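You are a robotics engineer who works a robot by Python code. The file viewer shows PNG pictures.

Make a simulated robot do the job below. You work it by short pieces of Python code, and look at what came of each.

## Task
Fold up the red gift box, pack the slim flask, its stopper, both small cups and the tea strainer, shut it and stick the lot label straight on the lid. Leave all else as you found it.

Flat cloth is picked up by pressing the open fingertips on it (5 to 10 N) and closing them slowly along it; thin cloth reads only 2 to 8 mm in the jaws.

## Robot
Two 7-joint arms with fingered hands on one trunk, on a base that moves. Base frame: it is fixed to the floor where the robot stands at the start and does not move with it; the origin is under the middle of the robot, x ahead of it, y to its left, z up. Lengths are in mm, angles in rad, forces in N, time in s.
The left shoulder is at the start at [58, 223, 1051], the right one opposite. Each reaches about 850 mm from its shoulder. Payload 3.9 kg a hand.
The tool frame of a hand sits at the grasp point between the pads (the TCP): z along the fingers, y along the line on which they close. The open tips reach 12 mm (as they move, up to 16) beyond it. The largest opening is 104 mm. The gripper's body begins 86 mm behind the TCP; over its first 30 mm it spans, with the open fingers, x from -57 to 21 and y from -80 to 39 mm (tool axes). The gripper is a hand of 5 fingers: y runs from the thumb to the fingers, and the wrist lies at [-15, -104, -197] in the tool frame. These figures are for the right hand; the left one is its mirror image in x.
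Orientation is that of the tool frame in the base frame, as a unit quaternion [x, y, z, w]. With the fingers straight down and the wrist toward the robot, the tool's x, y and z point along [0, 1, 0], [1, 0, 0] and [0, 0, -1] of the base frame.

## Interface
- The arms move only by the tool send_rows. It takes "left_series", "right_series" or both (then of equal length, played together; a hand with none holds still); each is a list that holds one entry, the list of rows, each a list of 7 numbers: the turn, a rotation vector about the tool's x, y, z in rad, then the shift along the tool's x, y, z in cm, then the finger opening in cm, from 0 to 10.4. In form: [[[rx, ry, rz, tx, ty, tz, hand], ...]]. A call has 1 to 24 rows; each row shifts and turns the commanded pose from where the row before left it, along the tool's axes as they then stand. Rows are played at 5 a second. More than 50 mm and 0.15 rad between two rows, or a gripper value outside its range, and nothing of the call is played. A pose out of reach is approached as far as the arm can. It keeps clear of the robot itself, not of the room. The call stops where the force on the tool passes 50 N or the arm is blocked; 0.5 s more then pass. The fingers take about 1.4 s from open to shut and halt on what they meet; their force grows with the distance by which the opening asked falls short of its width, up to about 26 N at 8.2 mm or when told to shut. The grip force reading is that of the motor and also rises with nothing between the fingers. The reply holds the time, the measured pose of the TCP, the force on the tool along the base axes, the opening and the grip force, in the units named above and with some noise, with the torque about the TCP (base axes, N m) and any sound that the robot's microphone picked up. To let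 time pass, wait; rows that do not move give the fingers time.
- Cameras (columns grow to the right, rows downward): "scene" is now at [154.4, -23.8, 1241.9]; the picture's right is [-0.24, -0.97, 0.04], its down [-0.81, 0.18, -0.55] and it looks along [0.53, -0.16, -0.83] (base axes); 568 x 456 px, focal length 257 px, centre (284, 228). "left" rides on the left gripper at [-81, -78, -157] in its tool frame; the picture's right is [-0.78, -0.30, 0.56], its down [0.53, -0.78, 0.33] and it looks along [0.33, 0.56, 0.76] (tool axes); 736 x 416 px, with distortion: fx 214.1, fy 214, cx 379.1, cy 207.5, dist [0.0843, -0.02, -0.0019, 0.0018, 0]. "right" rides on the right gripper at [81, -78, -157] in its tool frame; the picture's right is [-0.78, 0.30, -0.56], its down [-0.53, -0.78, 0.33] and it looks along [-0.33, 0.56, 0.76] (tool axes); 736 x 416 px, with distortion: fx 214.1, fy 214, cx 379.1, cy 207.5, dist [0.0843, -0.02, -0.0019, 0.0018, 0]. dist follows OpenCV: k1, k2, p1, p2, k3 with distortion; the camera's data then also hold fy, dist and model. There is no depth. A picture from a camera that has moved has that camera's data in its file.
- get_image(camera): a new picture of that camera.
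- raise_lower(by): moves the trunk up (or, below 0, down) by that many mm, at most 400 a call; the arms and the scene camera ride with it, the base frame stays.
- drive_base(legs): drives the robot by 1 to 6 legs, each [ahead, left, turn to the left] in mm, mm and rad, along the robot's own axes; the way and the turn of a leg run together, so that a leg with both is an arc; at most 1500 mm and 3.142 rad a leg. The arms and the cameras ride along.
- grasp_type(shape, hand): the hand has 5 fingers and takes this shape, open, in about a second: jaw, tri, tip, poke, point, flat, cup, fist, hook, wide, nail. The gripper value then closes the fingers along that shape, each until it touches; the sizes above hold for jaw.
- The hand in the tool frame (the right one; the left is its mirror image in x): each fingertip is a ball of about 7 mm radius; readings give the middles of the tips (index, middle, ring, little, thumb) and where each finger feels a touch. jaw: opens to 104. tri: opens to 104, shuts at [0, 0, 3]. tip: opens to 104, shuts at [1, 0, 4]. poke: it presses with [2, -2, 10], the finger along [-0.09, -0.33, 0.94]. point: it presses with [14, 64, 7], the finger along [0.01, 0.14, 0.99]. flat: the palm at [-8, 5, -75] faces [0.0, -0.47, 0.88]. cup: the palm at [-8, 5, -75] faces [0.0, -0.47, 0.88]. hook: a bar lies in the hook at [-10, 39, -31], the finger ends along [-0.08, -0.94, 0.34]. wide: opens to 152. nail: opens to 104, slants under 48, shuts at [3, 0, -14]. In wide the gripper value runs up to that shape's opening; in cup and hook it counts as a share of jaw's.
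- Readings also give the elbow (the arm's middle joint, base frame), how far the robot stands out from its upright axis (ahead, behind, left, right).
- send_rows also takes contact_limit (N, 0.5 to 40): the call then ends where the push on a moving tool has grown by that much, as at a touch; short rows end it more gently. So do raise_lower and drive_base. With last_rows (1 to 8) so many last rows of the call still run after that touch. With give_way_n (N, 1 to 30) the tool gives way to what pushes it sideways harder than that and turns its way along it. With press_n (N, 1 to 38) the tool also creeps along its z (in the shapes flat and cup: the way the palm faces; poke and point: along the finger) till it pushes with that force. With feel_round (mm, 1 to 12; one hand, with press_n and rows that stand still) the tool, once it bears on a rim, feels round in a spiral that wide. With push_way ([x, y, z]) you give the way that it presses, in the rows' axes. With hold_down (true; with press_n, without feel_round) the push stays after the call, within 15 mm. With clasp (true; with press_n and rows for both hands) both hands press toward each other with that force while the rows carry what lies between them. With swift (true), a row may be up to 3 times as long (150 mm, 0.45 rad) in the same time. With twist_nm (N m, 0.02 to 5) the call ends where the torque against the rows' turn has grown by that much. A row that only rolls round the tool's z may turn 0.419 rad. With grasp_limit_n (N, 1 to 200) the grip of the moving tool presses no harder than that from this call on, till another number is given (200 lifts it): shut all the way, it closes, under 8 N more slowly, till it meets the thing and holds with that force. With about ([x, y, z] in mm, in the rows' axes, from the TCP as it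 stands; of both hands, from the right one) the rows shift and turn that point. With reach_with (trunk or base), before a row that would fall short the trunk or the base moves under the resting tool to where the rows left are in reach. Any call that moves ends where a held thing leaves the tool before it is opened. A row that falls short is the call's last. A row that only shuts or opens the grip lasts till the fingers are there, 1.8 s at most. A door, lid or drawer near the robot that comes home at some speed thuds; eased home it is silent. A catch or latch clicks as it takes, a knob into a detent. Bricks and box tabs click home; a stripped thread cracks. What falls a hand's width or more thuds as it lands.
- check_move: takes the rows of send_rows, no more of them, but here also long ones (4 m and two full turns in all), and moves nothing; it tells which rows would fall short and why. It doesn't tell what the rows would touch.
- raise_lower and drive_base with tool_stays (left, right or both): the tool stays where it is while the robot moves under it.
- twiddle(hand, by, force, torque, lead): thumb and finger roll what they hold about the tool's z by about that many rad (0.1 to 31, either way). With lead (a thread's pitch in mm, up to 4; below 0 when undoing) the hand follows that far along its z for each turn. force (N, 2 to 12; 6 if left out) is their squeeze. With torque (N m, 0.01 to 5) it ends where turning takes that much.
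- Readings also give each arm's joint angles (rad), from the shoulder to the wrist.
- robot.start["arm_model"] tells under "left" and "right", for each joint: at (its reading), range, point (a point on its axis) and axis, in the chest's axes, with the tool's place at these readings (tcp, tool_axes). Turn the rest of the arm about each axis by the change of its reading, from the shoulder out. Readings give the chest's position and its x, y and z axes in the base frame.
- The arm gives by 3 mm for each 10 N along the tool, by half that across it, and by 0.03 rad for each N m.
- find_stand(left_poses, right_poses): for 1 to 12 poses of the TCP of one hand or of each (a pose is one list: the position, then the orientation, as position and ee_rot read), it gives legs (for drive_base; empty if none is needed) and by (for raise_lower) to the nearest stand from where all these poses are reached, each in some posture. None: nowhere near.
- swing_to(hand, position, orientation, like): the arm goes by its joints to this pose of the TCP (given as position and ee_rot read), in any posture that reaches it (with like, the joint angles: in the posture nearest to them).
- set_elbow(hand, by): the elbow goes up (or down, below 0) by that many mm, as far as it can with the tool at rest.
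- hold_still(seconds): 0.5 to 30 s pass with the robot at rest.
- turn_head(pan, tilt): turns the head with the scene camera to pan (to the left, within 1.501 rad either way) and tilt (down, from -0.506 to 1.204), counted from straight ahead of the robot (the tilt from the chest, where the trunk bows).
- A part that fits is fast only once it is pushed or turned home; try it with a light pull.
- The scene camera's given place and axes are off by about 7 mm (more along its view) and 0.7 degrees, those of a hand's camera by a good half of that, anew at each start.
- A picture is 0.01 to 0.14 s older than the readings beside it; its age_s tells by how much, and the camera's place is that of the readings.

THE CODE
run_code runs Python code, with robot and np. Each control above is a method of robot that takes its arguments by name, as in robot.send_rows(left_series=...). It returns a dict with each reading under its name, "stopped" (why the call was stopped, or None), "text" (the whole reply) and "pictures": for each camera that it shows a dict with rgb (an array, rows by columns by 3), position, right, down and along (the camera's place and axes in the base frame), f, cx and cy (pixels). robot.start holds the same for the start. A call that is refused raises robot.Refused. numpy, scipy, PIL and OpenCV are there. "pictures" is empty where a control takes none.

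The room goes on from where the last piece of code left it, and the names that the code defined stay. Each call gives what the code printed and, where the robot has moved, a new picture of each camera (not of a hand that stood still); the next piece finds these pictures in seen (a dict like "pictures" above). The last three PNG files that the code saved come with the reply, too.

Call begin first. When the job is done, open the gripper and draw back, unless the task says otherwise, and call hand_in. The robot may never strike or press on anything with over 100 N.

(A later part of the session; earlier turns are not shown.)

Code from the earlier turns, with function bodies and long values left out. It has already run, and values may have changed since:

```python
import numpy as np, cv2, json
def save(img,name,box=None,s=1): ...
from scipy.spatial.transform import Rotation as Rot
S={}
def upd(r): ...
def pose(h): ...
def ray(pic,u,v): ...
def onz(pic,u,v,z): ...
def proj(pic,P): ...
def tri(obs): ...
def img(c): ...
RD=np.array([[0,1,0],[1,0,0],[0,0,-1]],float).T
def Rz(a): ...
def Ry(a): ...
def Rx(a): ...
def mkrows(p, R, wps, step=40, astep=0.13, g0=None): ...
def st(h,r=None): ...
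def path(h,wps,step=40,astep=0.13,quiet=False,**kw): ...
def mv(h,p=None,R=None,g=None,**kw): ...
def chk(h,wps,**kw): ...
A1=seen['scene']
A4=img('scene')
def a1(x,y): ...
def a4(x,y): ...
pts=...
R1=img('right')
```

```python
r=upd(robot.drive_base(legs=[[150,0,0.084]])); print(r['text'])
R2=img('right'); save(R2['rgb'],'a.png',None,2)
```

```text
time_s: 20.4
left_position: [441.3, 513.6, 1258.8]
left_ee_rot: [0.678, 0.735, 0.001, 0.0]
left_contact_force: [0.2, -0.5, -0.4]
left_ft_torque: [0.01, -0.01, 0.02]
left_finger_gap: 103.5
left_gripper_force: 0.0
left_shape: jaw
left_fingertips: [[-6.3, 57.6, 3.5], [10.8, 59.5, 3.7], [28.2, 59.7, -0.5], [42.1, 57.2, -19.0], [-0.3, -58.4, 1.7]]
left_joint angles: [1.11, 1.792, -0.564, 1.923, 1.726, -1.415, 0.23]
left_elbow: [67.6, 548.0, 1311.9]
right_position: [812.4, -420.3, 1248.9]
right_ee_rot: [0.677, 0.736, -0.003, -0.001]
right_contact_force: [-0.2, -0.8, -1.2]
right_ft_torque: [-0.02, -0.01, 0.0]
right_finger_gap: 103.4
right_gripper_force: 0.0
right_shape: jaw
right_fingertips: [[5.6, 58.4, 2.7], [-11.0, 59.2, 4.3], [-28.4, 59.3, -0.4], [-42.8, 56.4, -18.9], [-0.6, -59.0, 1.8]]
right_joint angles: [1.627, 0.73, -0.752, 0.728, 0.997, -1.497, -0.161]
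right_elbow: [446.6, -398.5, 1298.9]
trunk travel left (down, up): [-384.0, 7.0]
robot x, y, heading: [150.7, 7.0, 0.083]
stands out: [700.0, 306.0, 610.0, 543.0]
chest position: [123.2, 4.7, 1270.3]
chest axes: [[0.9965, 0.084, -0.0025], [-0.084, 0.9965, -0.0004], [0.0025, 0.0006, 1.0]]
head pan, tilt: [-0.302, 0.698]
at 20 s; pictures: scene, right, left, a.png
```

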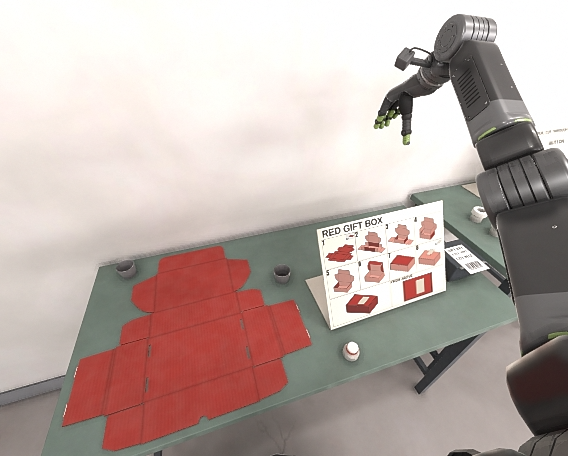

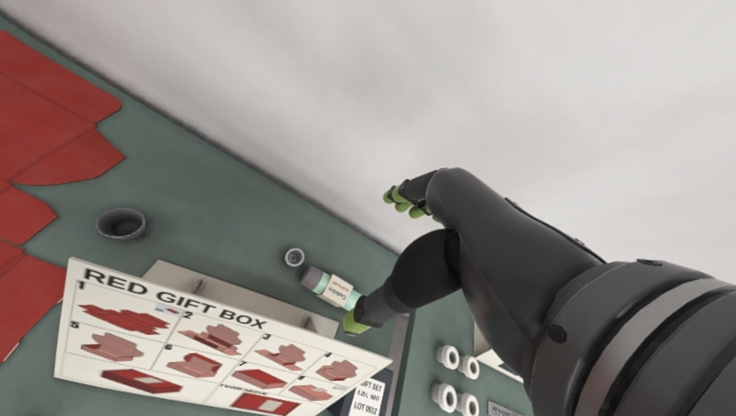

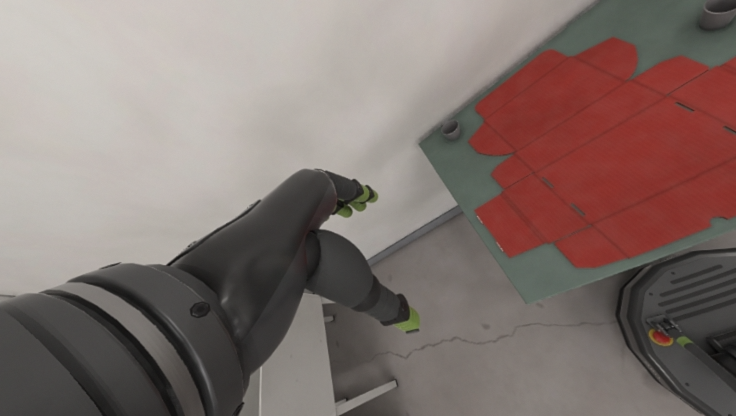

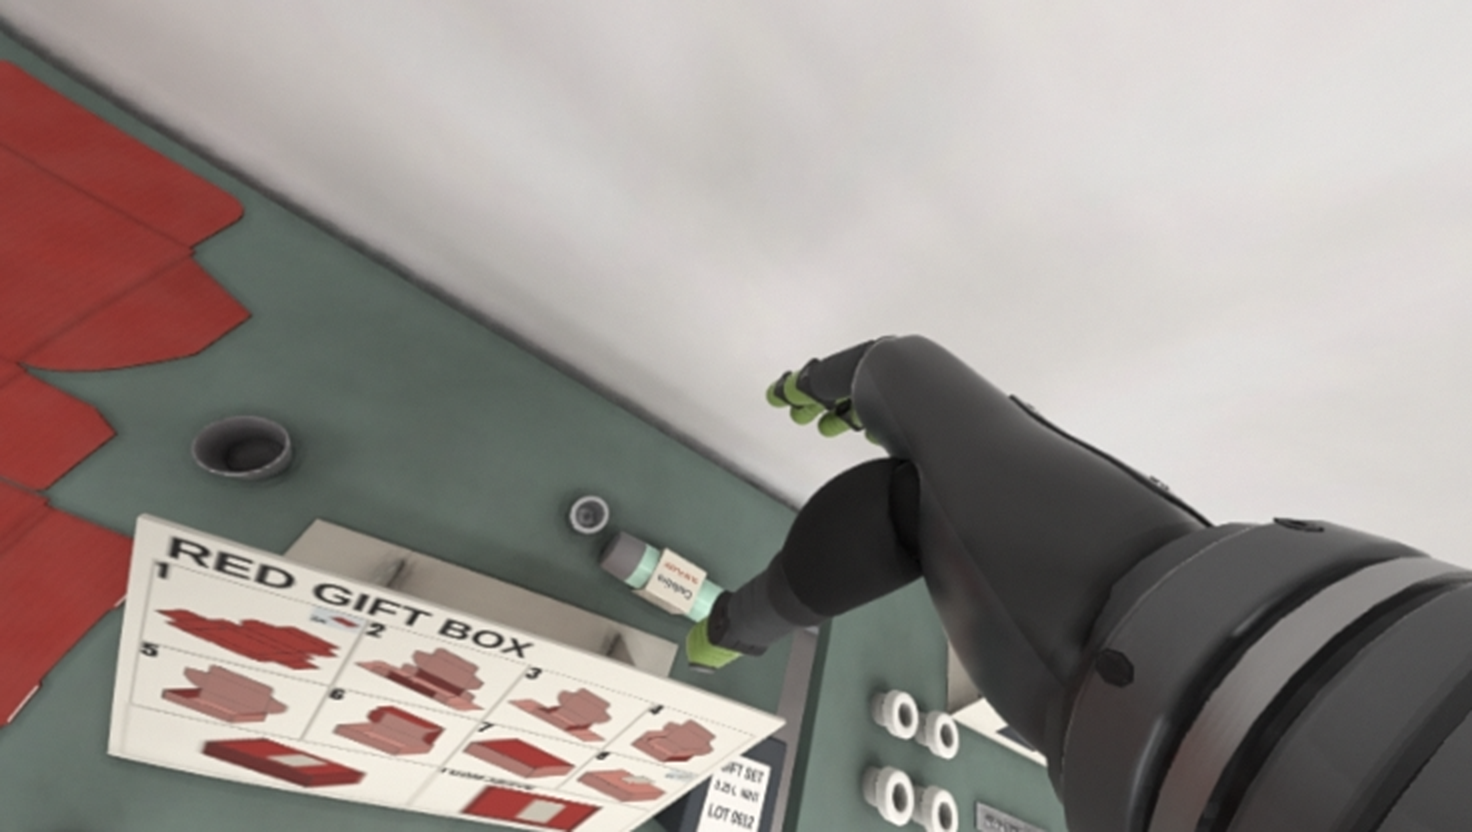

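```python
TH=np.degrees(0.084)
RT=Rz(TH)
p,R=pose('right')
print(chk('right',[([800,-640,1200],RT@RD)]))
r=mv('right',[800,-640,1200],RT@RD)
R3=img('right'); save(R3['rgb'],'a.png',(100,150,460,416),4)
```

```text
right hand would fall short: row 1 (row 1: the arm is stretched; short by 135.0 mm and 0.0 rad; no clear posture reaches the last pose from here; it does with the base 200.0 mm ahead and 0.0 to the left; with reach_with the robot looks for a place from which the rows are in reach)
right fingertips at the last pose, as now bent (base frame): [[855.0, -629.0, 1198.0], [858.0, -646.0, 1197.0], [859.0, -663.0, 1201.0], [858.0, -678.0, 1220.0], [739.0, -645.0, 1199.0]]
right p [ 803.8 -507.3 1230. ] z [-0.003 -0.003 -1.   ] y [ 0.997  0.083 -0.003] F [0.0, 0.1, -0.5] gap 103.4 gf 0.1 stop None t 21.4
at 21 s; pictures: scene, right, a.png
```

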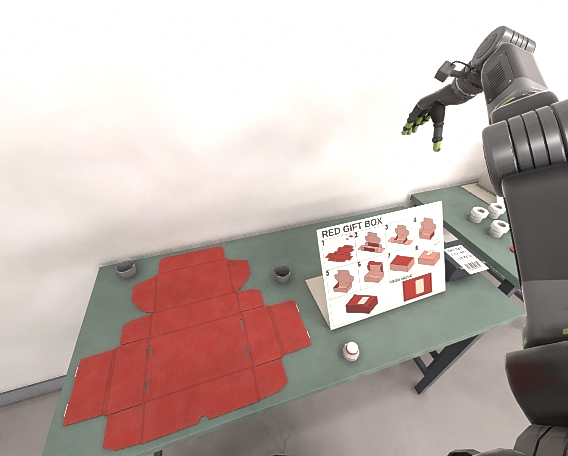

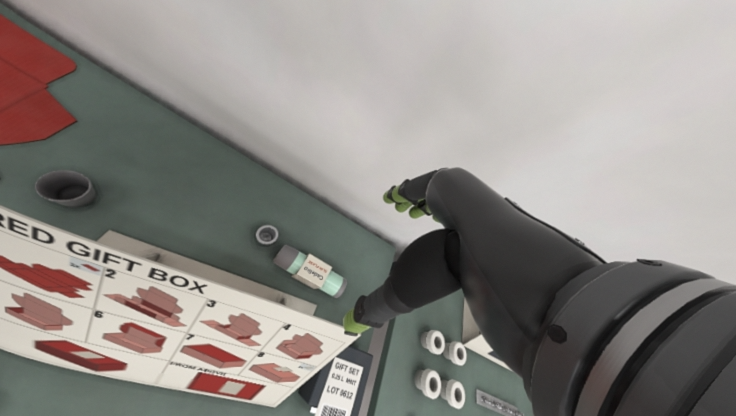

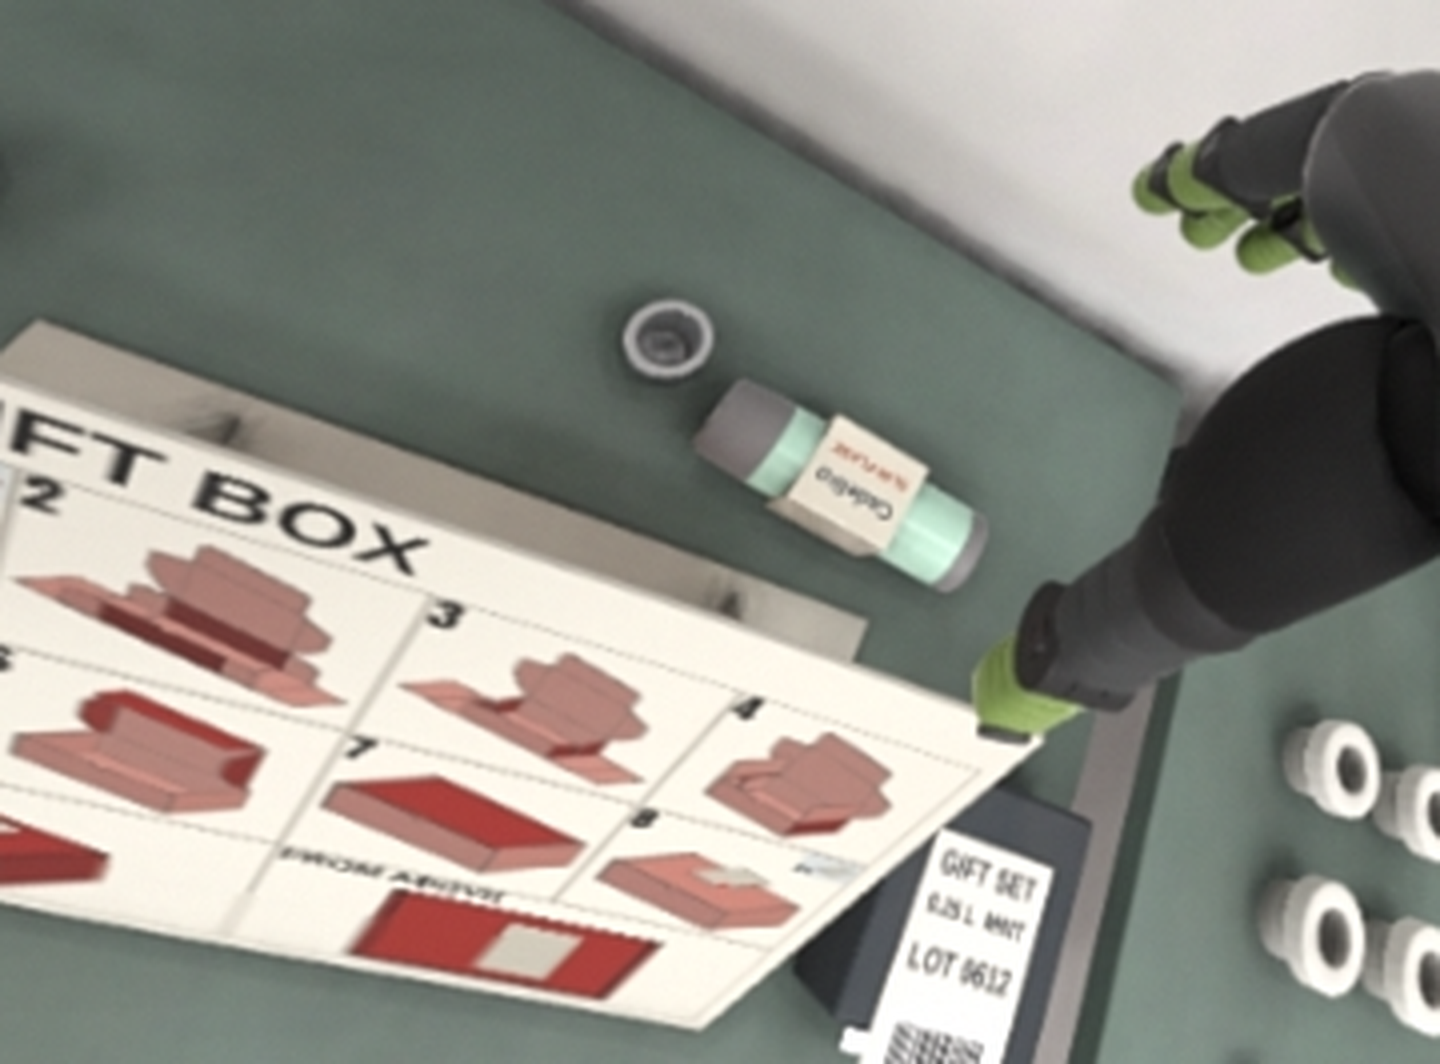

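```python
F1=tri([(R2,590/2,514/2),(R3,100+668/4,150+340/4),(R1,614/2,378/2)]);print('strainer top',F1)
print('sleeve',tri([(R2,666/2,549/2),(R3,100+838/4,150+415/4),(R1,683/2,409/2)]))
r=mv('right',[560,-520,1230],RT@RD)
# camera facing the card
Rc=RT@Rz(-15)@Ry(-25)@RD
print(chk('right',[([520,-520,1020],Rc)]))
```

```text
strainer top (array([ 877.867, -420.833,  816.859]), [0.2, 0.3, 0.4])
sleeve (array([ 886.436, -528.417,  834.95 ]), [0.9, 1.7, 1.8])
right p [ 560.2 -519.7 1230.4] z [ 0.  0. -1.] y [0.997 0.081 0.   ] F [0.5, 0.4, -0.6] gap 103.4 gf 0.1 stop None t 24.6
every row is in reach
right fingertips at the last pose, as now bent (base frame): [[574.0, -525.0, 1041.0], [572.0, -542.0, 1041.0], [568.0, -558.0, 1044.0], [555.0, -571.0, 1061.0], [468.0, -512.0, 993.0]]
at 25 s; pictures: scene, right
```

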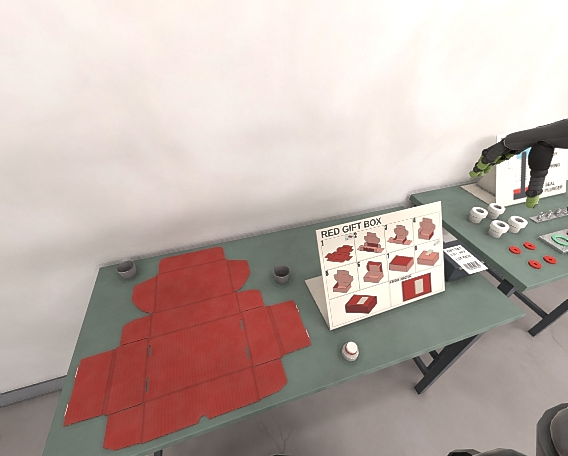

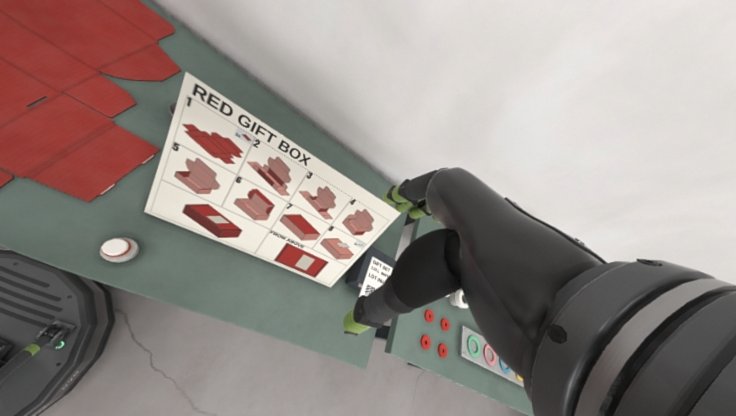

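```python
r=path('right',[([480,-560,1100],RT@RD),([530,-600,930],RT@RD)])
R4=img('right')
def rect(pic,o,ex,ey,w,h,s=2.0):
    # picture of the plane through o spanned by ex (to the right) and ey (down), w x h mm
    U,V=np.meshgrid(np.arange(int(w*s))/s,np.arange(int(h*s))/s)
    P=np.array(o,float)+U.reshape(-1,1)*np.array(ex)+V.reshape(-1,1)*np.array(ey)
    uv=proj(pic,P).astype(np.float32)
    uv[((P-pic['position'])@pic['along'])<20]=-100
    return cv2.remap(np.ascontiguousarray(pic['rgb']),uv[:,0].reshape(U.shape),uv[:,1].reshape(U.shape),cv2.INTER_CUBIC)
o=np.array([712,-212,1046.]);ex=np.array([51,-417,0.]);ex/=np.linalg.norm(ex);ey=np.array([566,-231,785.])-o;ey/=np.linalg.norm(ey)
save(rect(R4,o-10*ex-10*ey,ex,ey,450,330,3.3),'a.png')
```

```text
right p [ 529.8 -602.   930.5] z [ 0.001 -0.001 -1.   ] y [0.997 0.081 0.001] F [0.0, -0.3, 0.6] gap 103.4 gf 0.0 stop None t 27.7
at 28 s; pictures: scene, right, a.png
```

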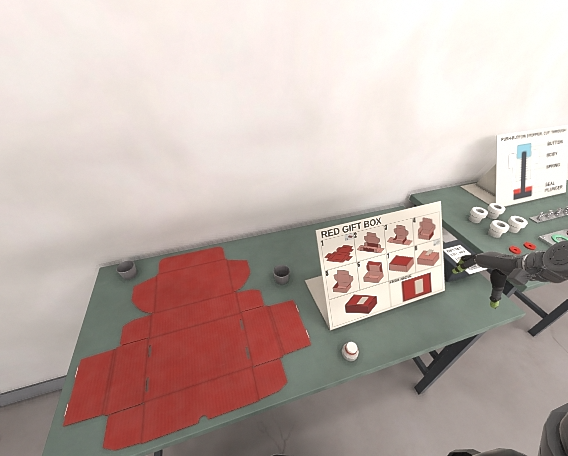

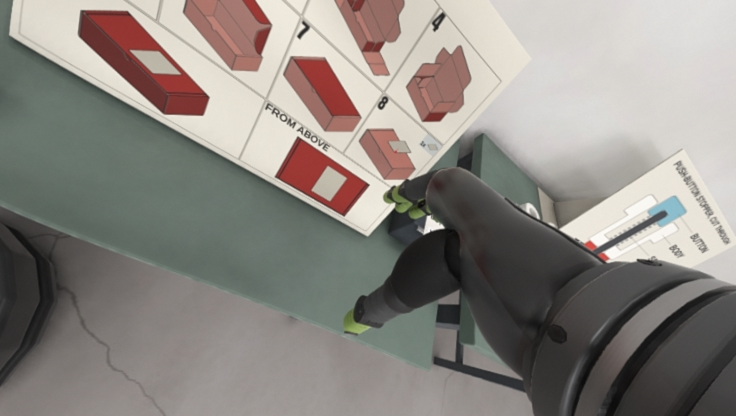

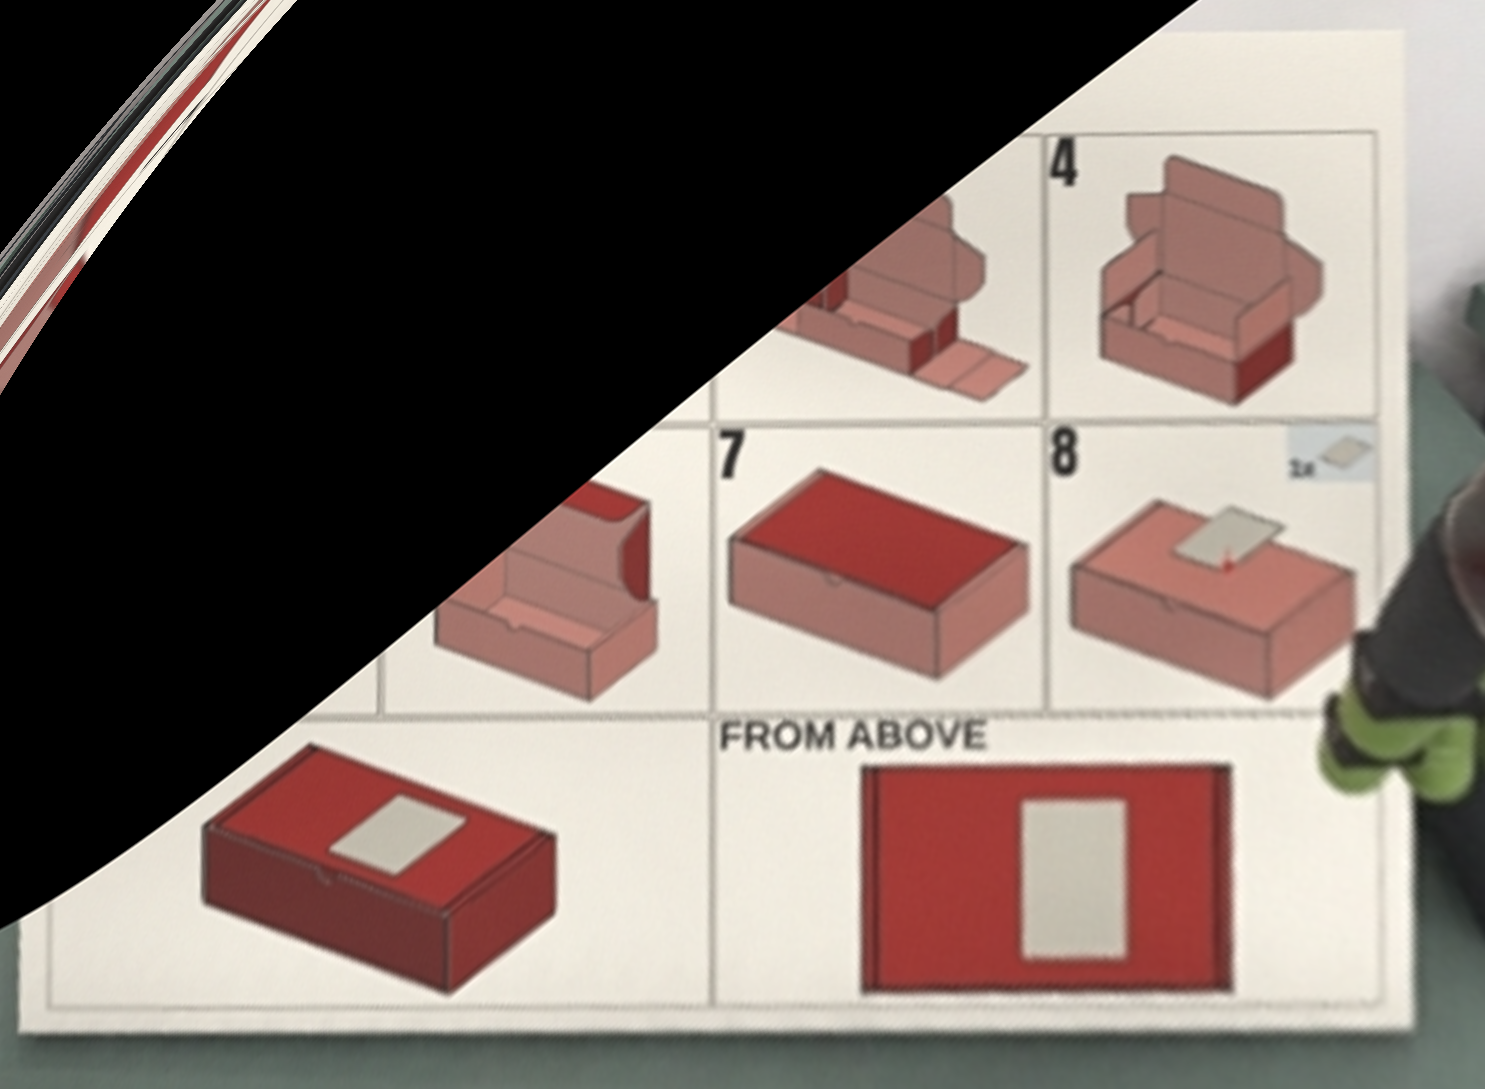

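```python
r=path('right',[([500,-480,1040],RT@Ry(-25)@RD)])
R5=img('right')
save(rect(R5,o-10*ex-10*ey,ex,ey,450,330,3.3),'a.png')
```

```text
right p [ 500.8 -479.2 1038.1] z [ 0.421  0.04  -0.906] y [0.903 0.077 0.423] F [0.0, 1.5, 0.2] gap 103.4 gf 0.0 stop None t 29.5
at 29 s; pictures: scene, right, a.png
```

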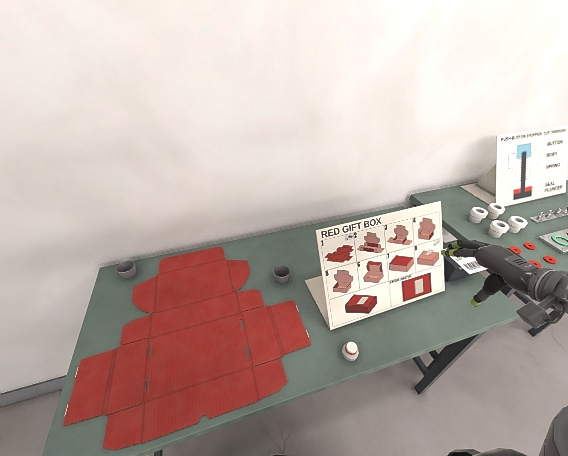

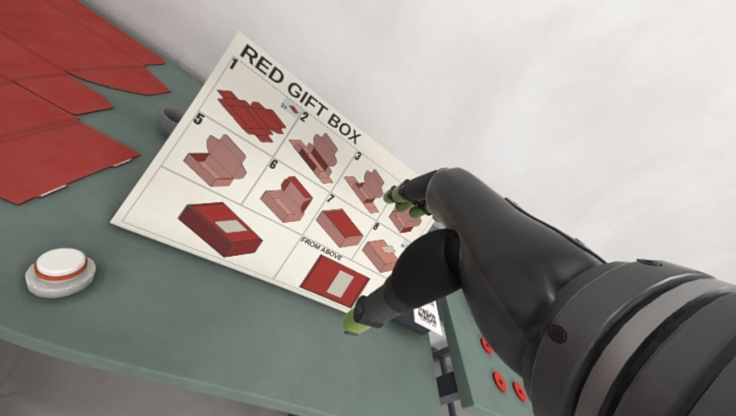

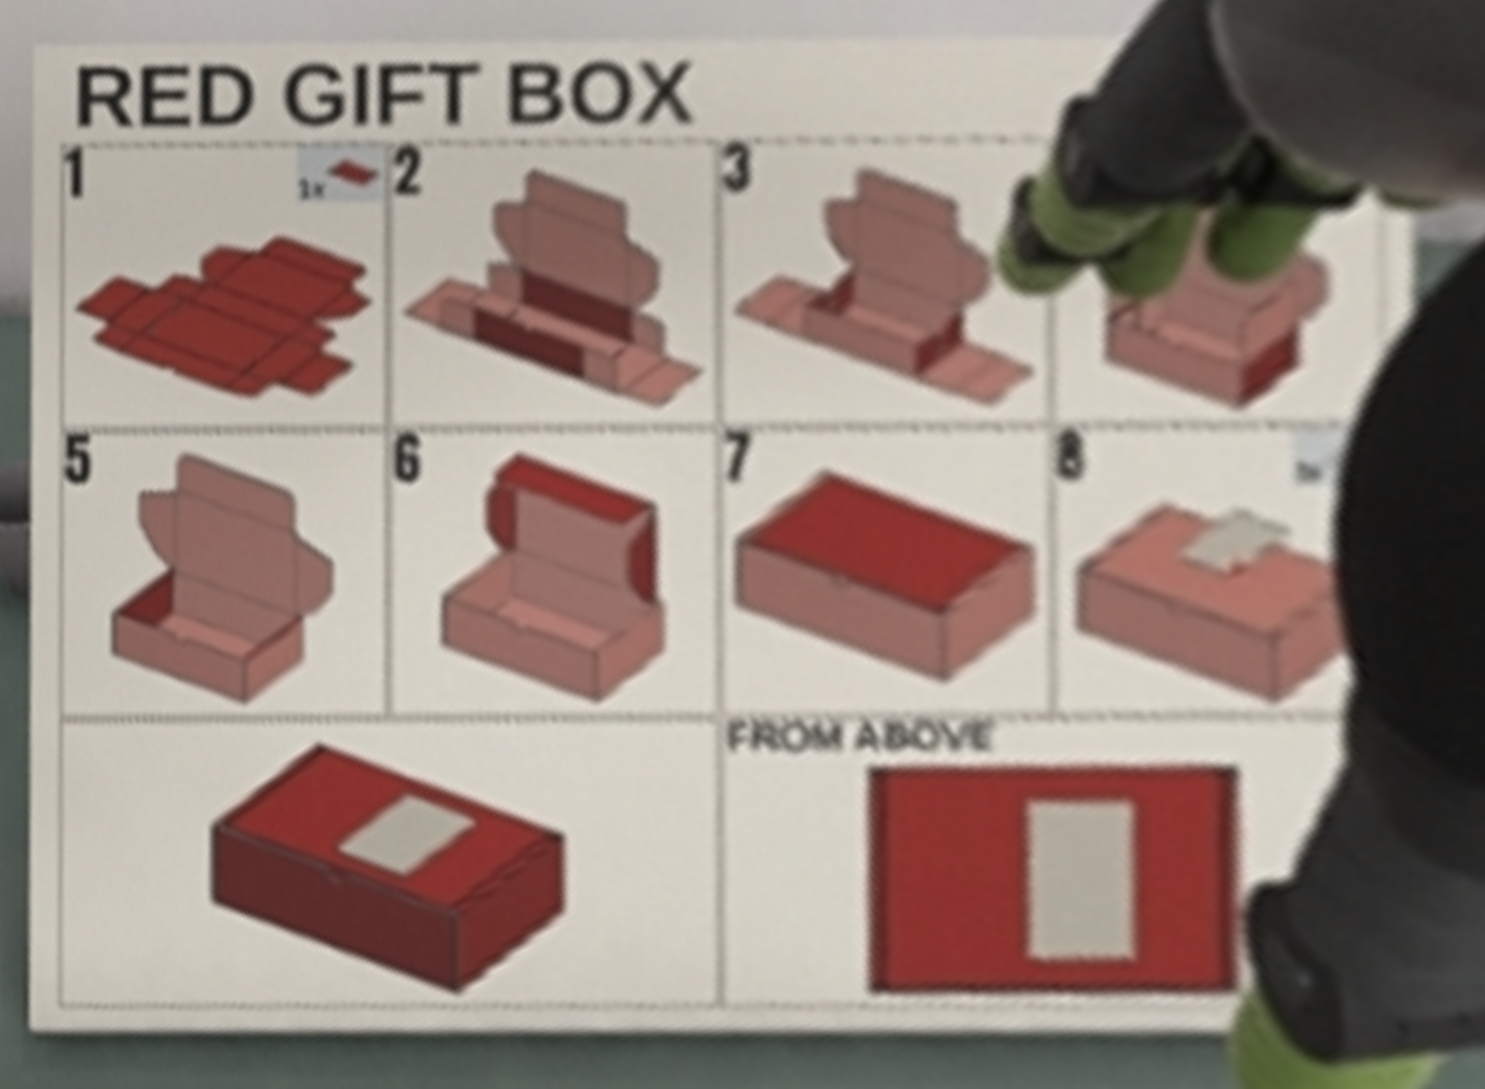

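```python
r=path('right',[([440,-420,1180],RT@RD)])
r=upd(robot.drive_base(legs=[[20,95,0]]))
r=upd(robot.raise_lower(by=-100))
upd(robot.turn_head(pan=0,tilt=0.95))
print(r['text'])
```

```text
right p [ 438.4 -420.3 1181.3] z [-0.004 -0.002 -1.   ] y [ 0.996  0.089 -0.004] F [0.7, -0.4, 0.4] gap 103.4 gf 0.1 stop None t 31.7
time_s: 35.4
left_position: [448.3, 611.2, 1160.8]
left_ee_rot: [0.677, 0.736, 0.002, 0.002]
left_contact_force: [1.1, -0.2, -0.9]
left_ft_torque: [-0.02, 0.04, 0.0]
left_finger_gap: 103.5
left_gripper_force: 0.1
left_shape: jaw
left_fingertips: [[-6.3, 57.6, 3.5], [10.8, 59.5, 3.7], [28.2, 59.7, -0.5], [42.1, 57.2, -19.0], [-0.3, -58.4, 1.7]]
left_joint angles: [1.025, 1.911, -0.518, 1.946, 1.819, -1.307, 0.199]
left_elbow: [66.7, 632.3, 1240.4]
right_position: [451.5, -322.2, 1083.5]
right_ee_rot: [0.675, 0.738, -0.001, 0.0]
right_contact_force: [-0.3, 0.6, -0.1]
right_ft_torque: [-0.03, 0.05, -0.03]
right_finger_gap: 103.4
right_gripper_force: 0.0
right_shape: jaw
right_fingertips: [[5.6, 58.4, 2.7], [-11.0, 59.2, 4.3], [-28.4, 59.3, -0.4], [-42.8, 56.4, -18.9], [-0.6, -59.0, 1.8]]
right_joint angles: [1.026, 2.339, -0.894, 2.297, 1.962, -0.834, 0.091]
right_elbow: [54.6, -375.2, 1301.2]
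trunk travel left (down, up): [-286.0, 105.0]
robot x, y, heading: [163.5, 107.2, 0.084]
stands out: [404.0, 377.0, 602.0, 544.0]
chest position: [141.2, 103.4, 1171.9]
chest axes: [[0.9957, 0.0838, -0.0394], [-0.0839, 0.9965, -0.0003], [0.0392, 0.0036, 0.9992]]
head pan, tilt: [-0.302, 0.698]
at 37 s; pictures: scene, right, left
```

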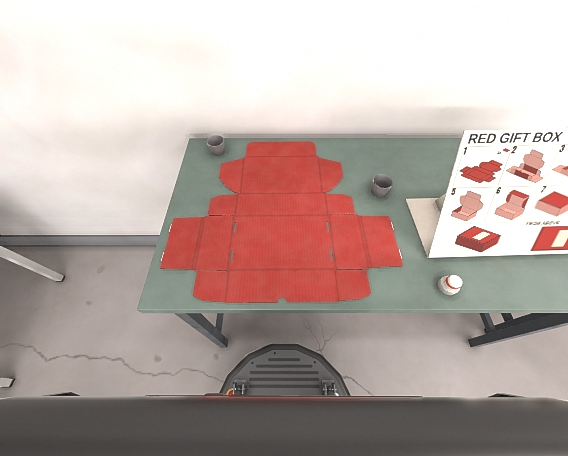

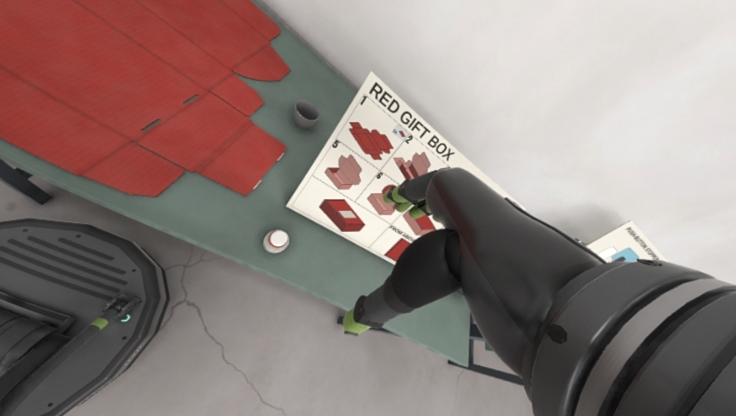

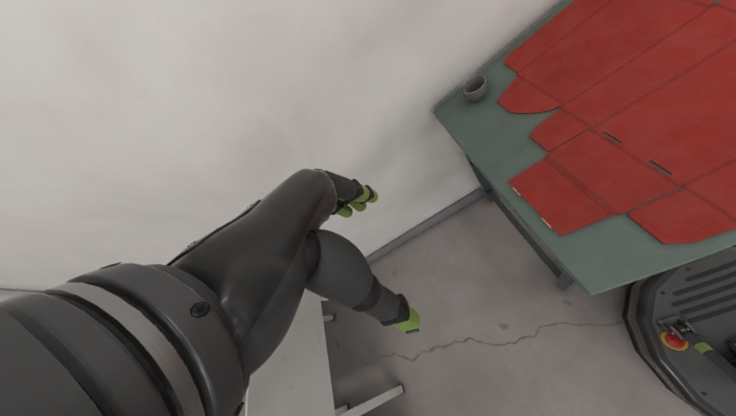

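```python
def pose(h):
    return RT.T@np.array(S[h+'_position'],float), RT.T@Rot.from_quat(S[h+'_ee_rot']).as_matrix()
def toT(pic):
    if pic.get('T'): return pic
    q=dict(pic)
    for k in('position','right','down','along'): q[k]=RT.T@np.array(pic[k],float)
    q['T']=True
    return q
def img(c):
    r=robot.get_image(camera=c); upd(r); return toT(r['pictures'][c])
def frc(h): return RT.T@np.array(S[h+'_contact_force'],float)
def st(h,r=None):
    p,R=pose(h)
    print(h,'p',p.round(1),'z',R[:,2].round(2),'y',R[:,1].round(2),'F',frc(h).round(1),'gap',S[h+'_finger_gap'],'gf',S[h+'_gripper_force'],'stop',S.get('stopped'),'t',S['time_s'])
_proj=proj
def rect(pic,o,ex,ey,w,h,s=2.0):
    U,V=np.meshgrid(np.arange(int(w*s))/s,np.arange(int(h*s))/s)
    P=np.array(o,float)+U.reshape(-1,1)*np.array(ex)+V.reshape(-1,1)*np.array(ey)
    uv=proj(pic,P).astype(np.float32)
    D=P-pic['position']; z=D@pic['along']
    uv[z<0.42*np.linalg.norm(D,axis=1)]=-100
    return cv2.remap(np.ascontiguousarray(pic['rgb']),uv[:,0].reshape(U.shape),uv[:,1].reshape(U.shape),cv2.INTER_CUBIC)
def top(pic,z,X=(400,1040),Y=(-300,460),s=1.8,grid=50,name=None):
    im=rect(pic,[X[1],Y[1],z],[0,-1,0],[-1,0,0],Y[1]-Y[0],X[1]-X[0],s).copy()
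    if grid:
        for x in range(int(np.ceil(X[0]/grid)*grid),X[1]+1,grid):
            v=int(round((X[1]-x)*s)); cv2.putText(im,str(x),(2,v+4),0,0.45,(255,255,0),1,cv2.LINE_AA)
            for y in range(int(np.ceil(Y[0]/grid)*grid),Y[1]+1,grid):
                u=int(round((Y[1]-y)*s)); cv2.drawMarker(im,(u,v),(0,255,255),cv2.MARKER_CROSS,7,1)
        for y in range(int(np.ceil(Y[0]/grid)*grid),Y[1]+1,grid):
            u=int(round((Y[1]-y)*s)); cv2.putText(im,str(y),(u-14,14),0,0.45,(255,255,0),1,cv2.LINE_AA)
    if name: save(im,name)
    return im
B1=toT(seen['scene'])
top(B1,780,name='a.png')
print(chk('right',[([560,-130,960],RD)]),chk('left',[([560,330,960],RD)]))
mv('right',[560,-130,960],RD); mv('left',[560,330,960],RD)
BR=img('right');BL=img('left')
top(BR,780,name='b.png');top(BL,780,name='c.png');
```

```text
every row is in reach
right fingertips at the last pose, as now bent (base frame): [[625.0, -71.0, 957.0], [627.0, -88.0, 955.0], [629.0, -105.0, 959.0], [628.0, -120.0, 978.0], [509.0, -87.0, 958.0]] every row is in reach
left fingertips at the last pose, as now bent (base frame): [[590.0, 374.0, 956.0], [589.0, 391.0, 955.0], [589.0, 408.0, 959.0], [585.0, 423.0, 978.0], [473.0, 370.0, 957.0]]
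right p [ 560.3 -130.4  958.1] z [-0. -0. -1.] y [ 1. -0. -0.] F [ 0.1 -0.   0. ] gap 103.4 gf 0.1 stop None t 39.2
left p [560.3 327.8 958.9] z [-0.01 -0.   -1.  ] y [ 1.   -0.   -0.01] F [-0.3  0.9 -0.1] gap 103.5 gf 0.1 stop None t 41.5
at 41 s; pictures: scene, right, left, a.png, b.png, c.png
```

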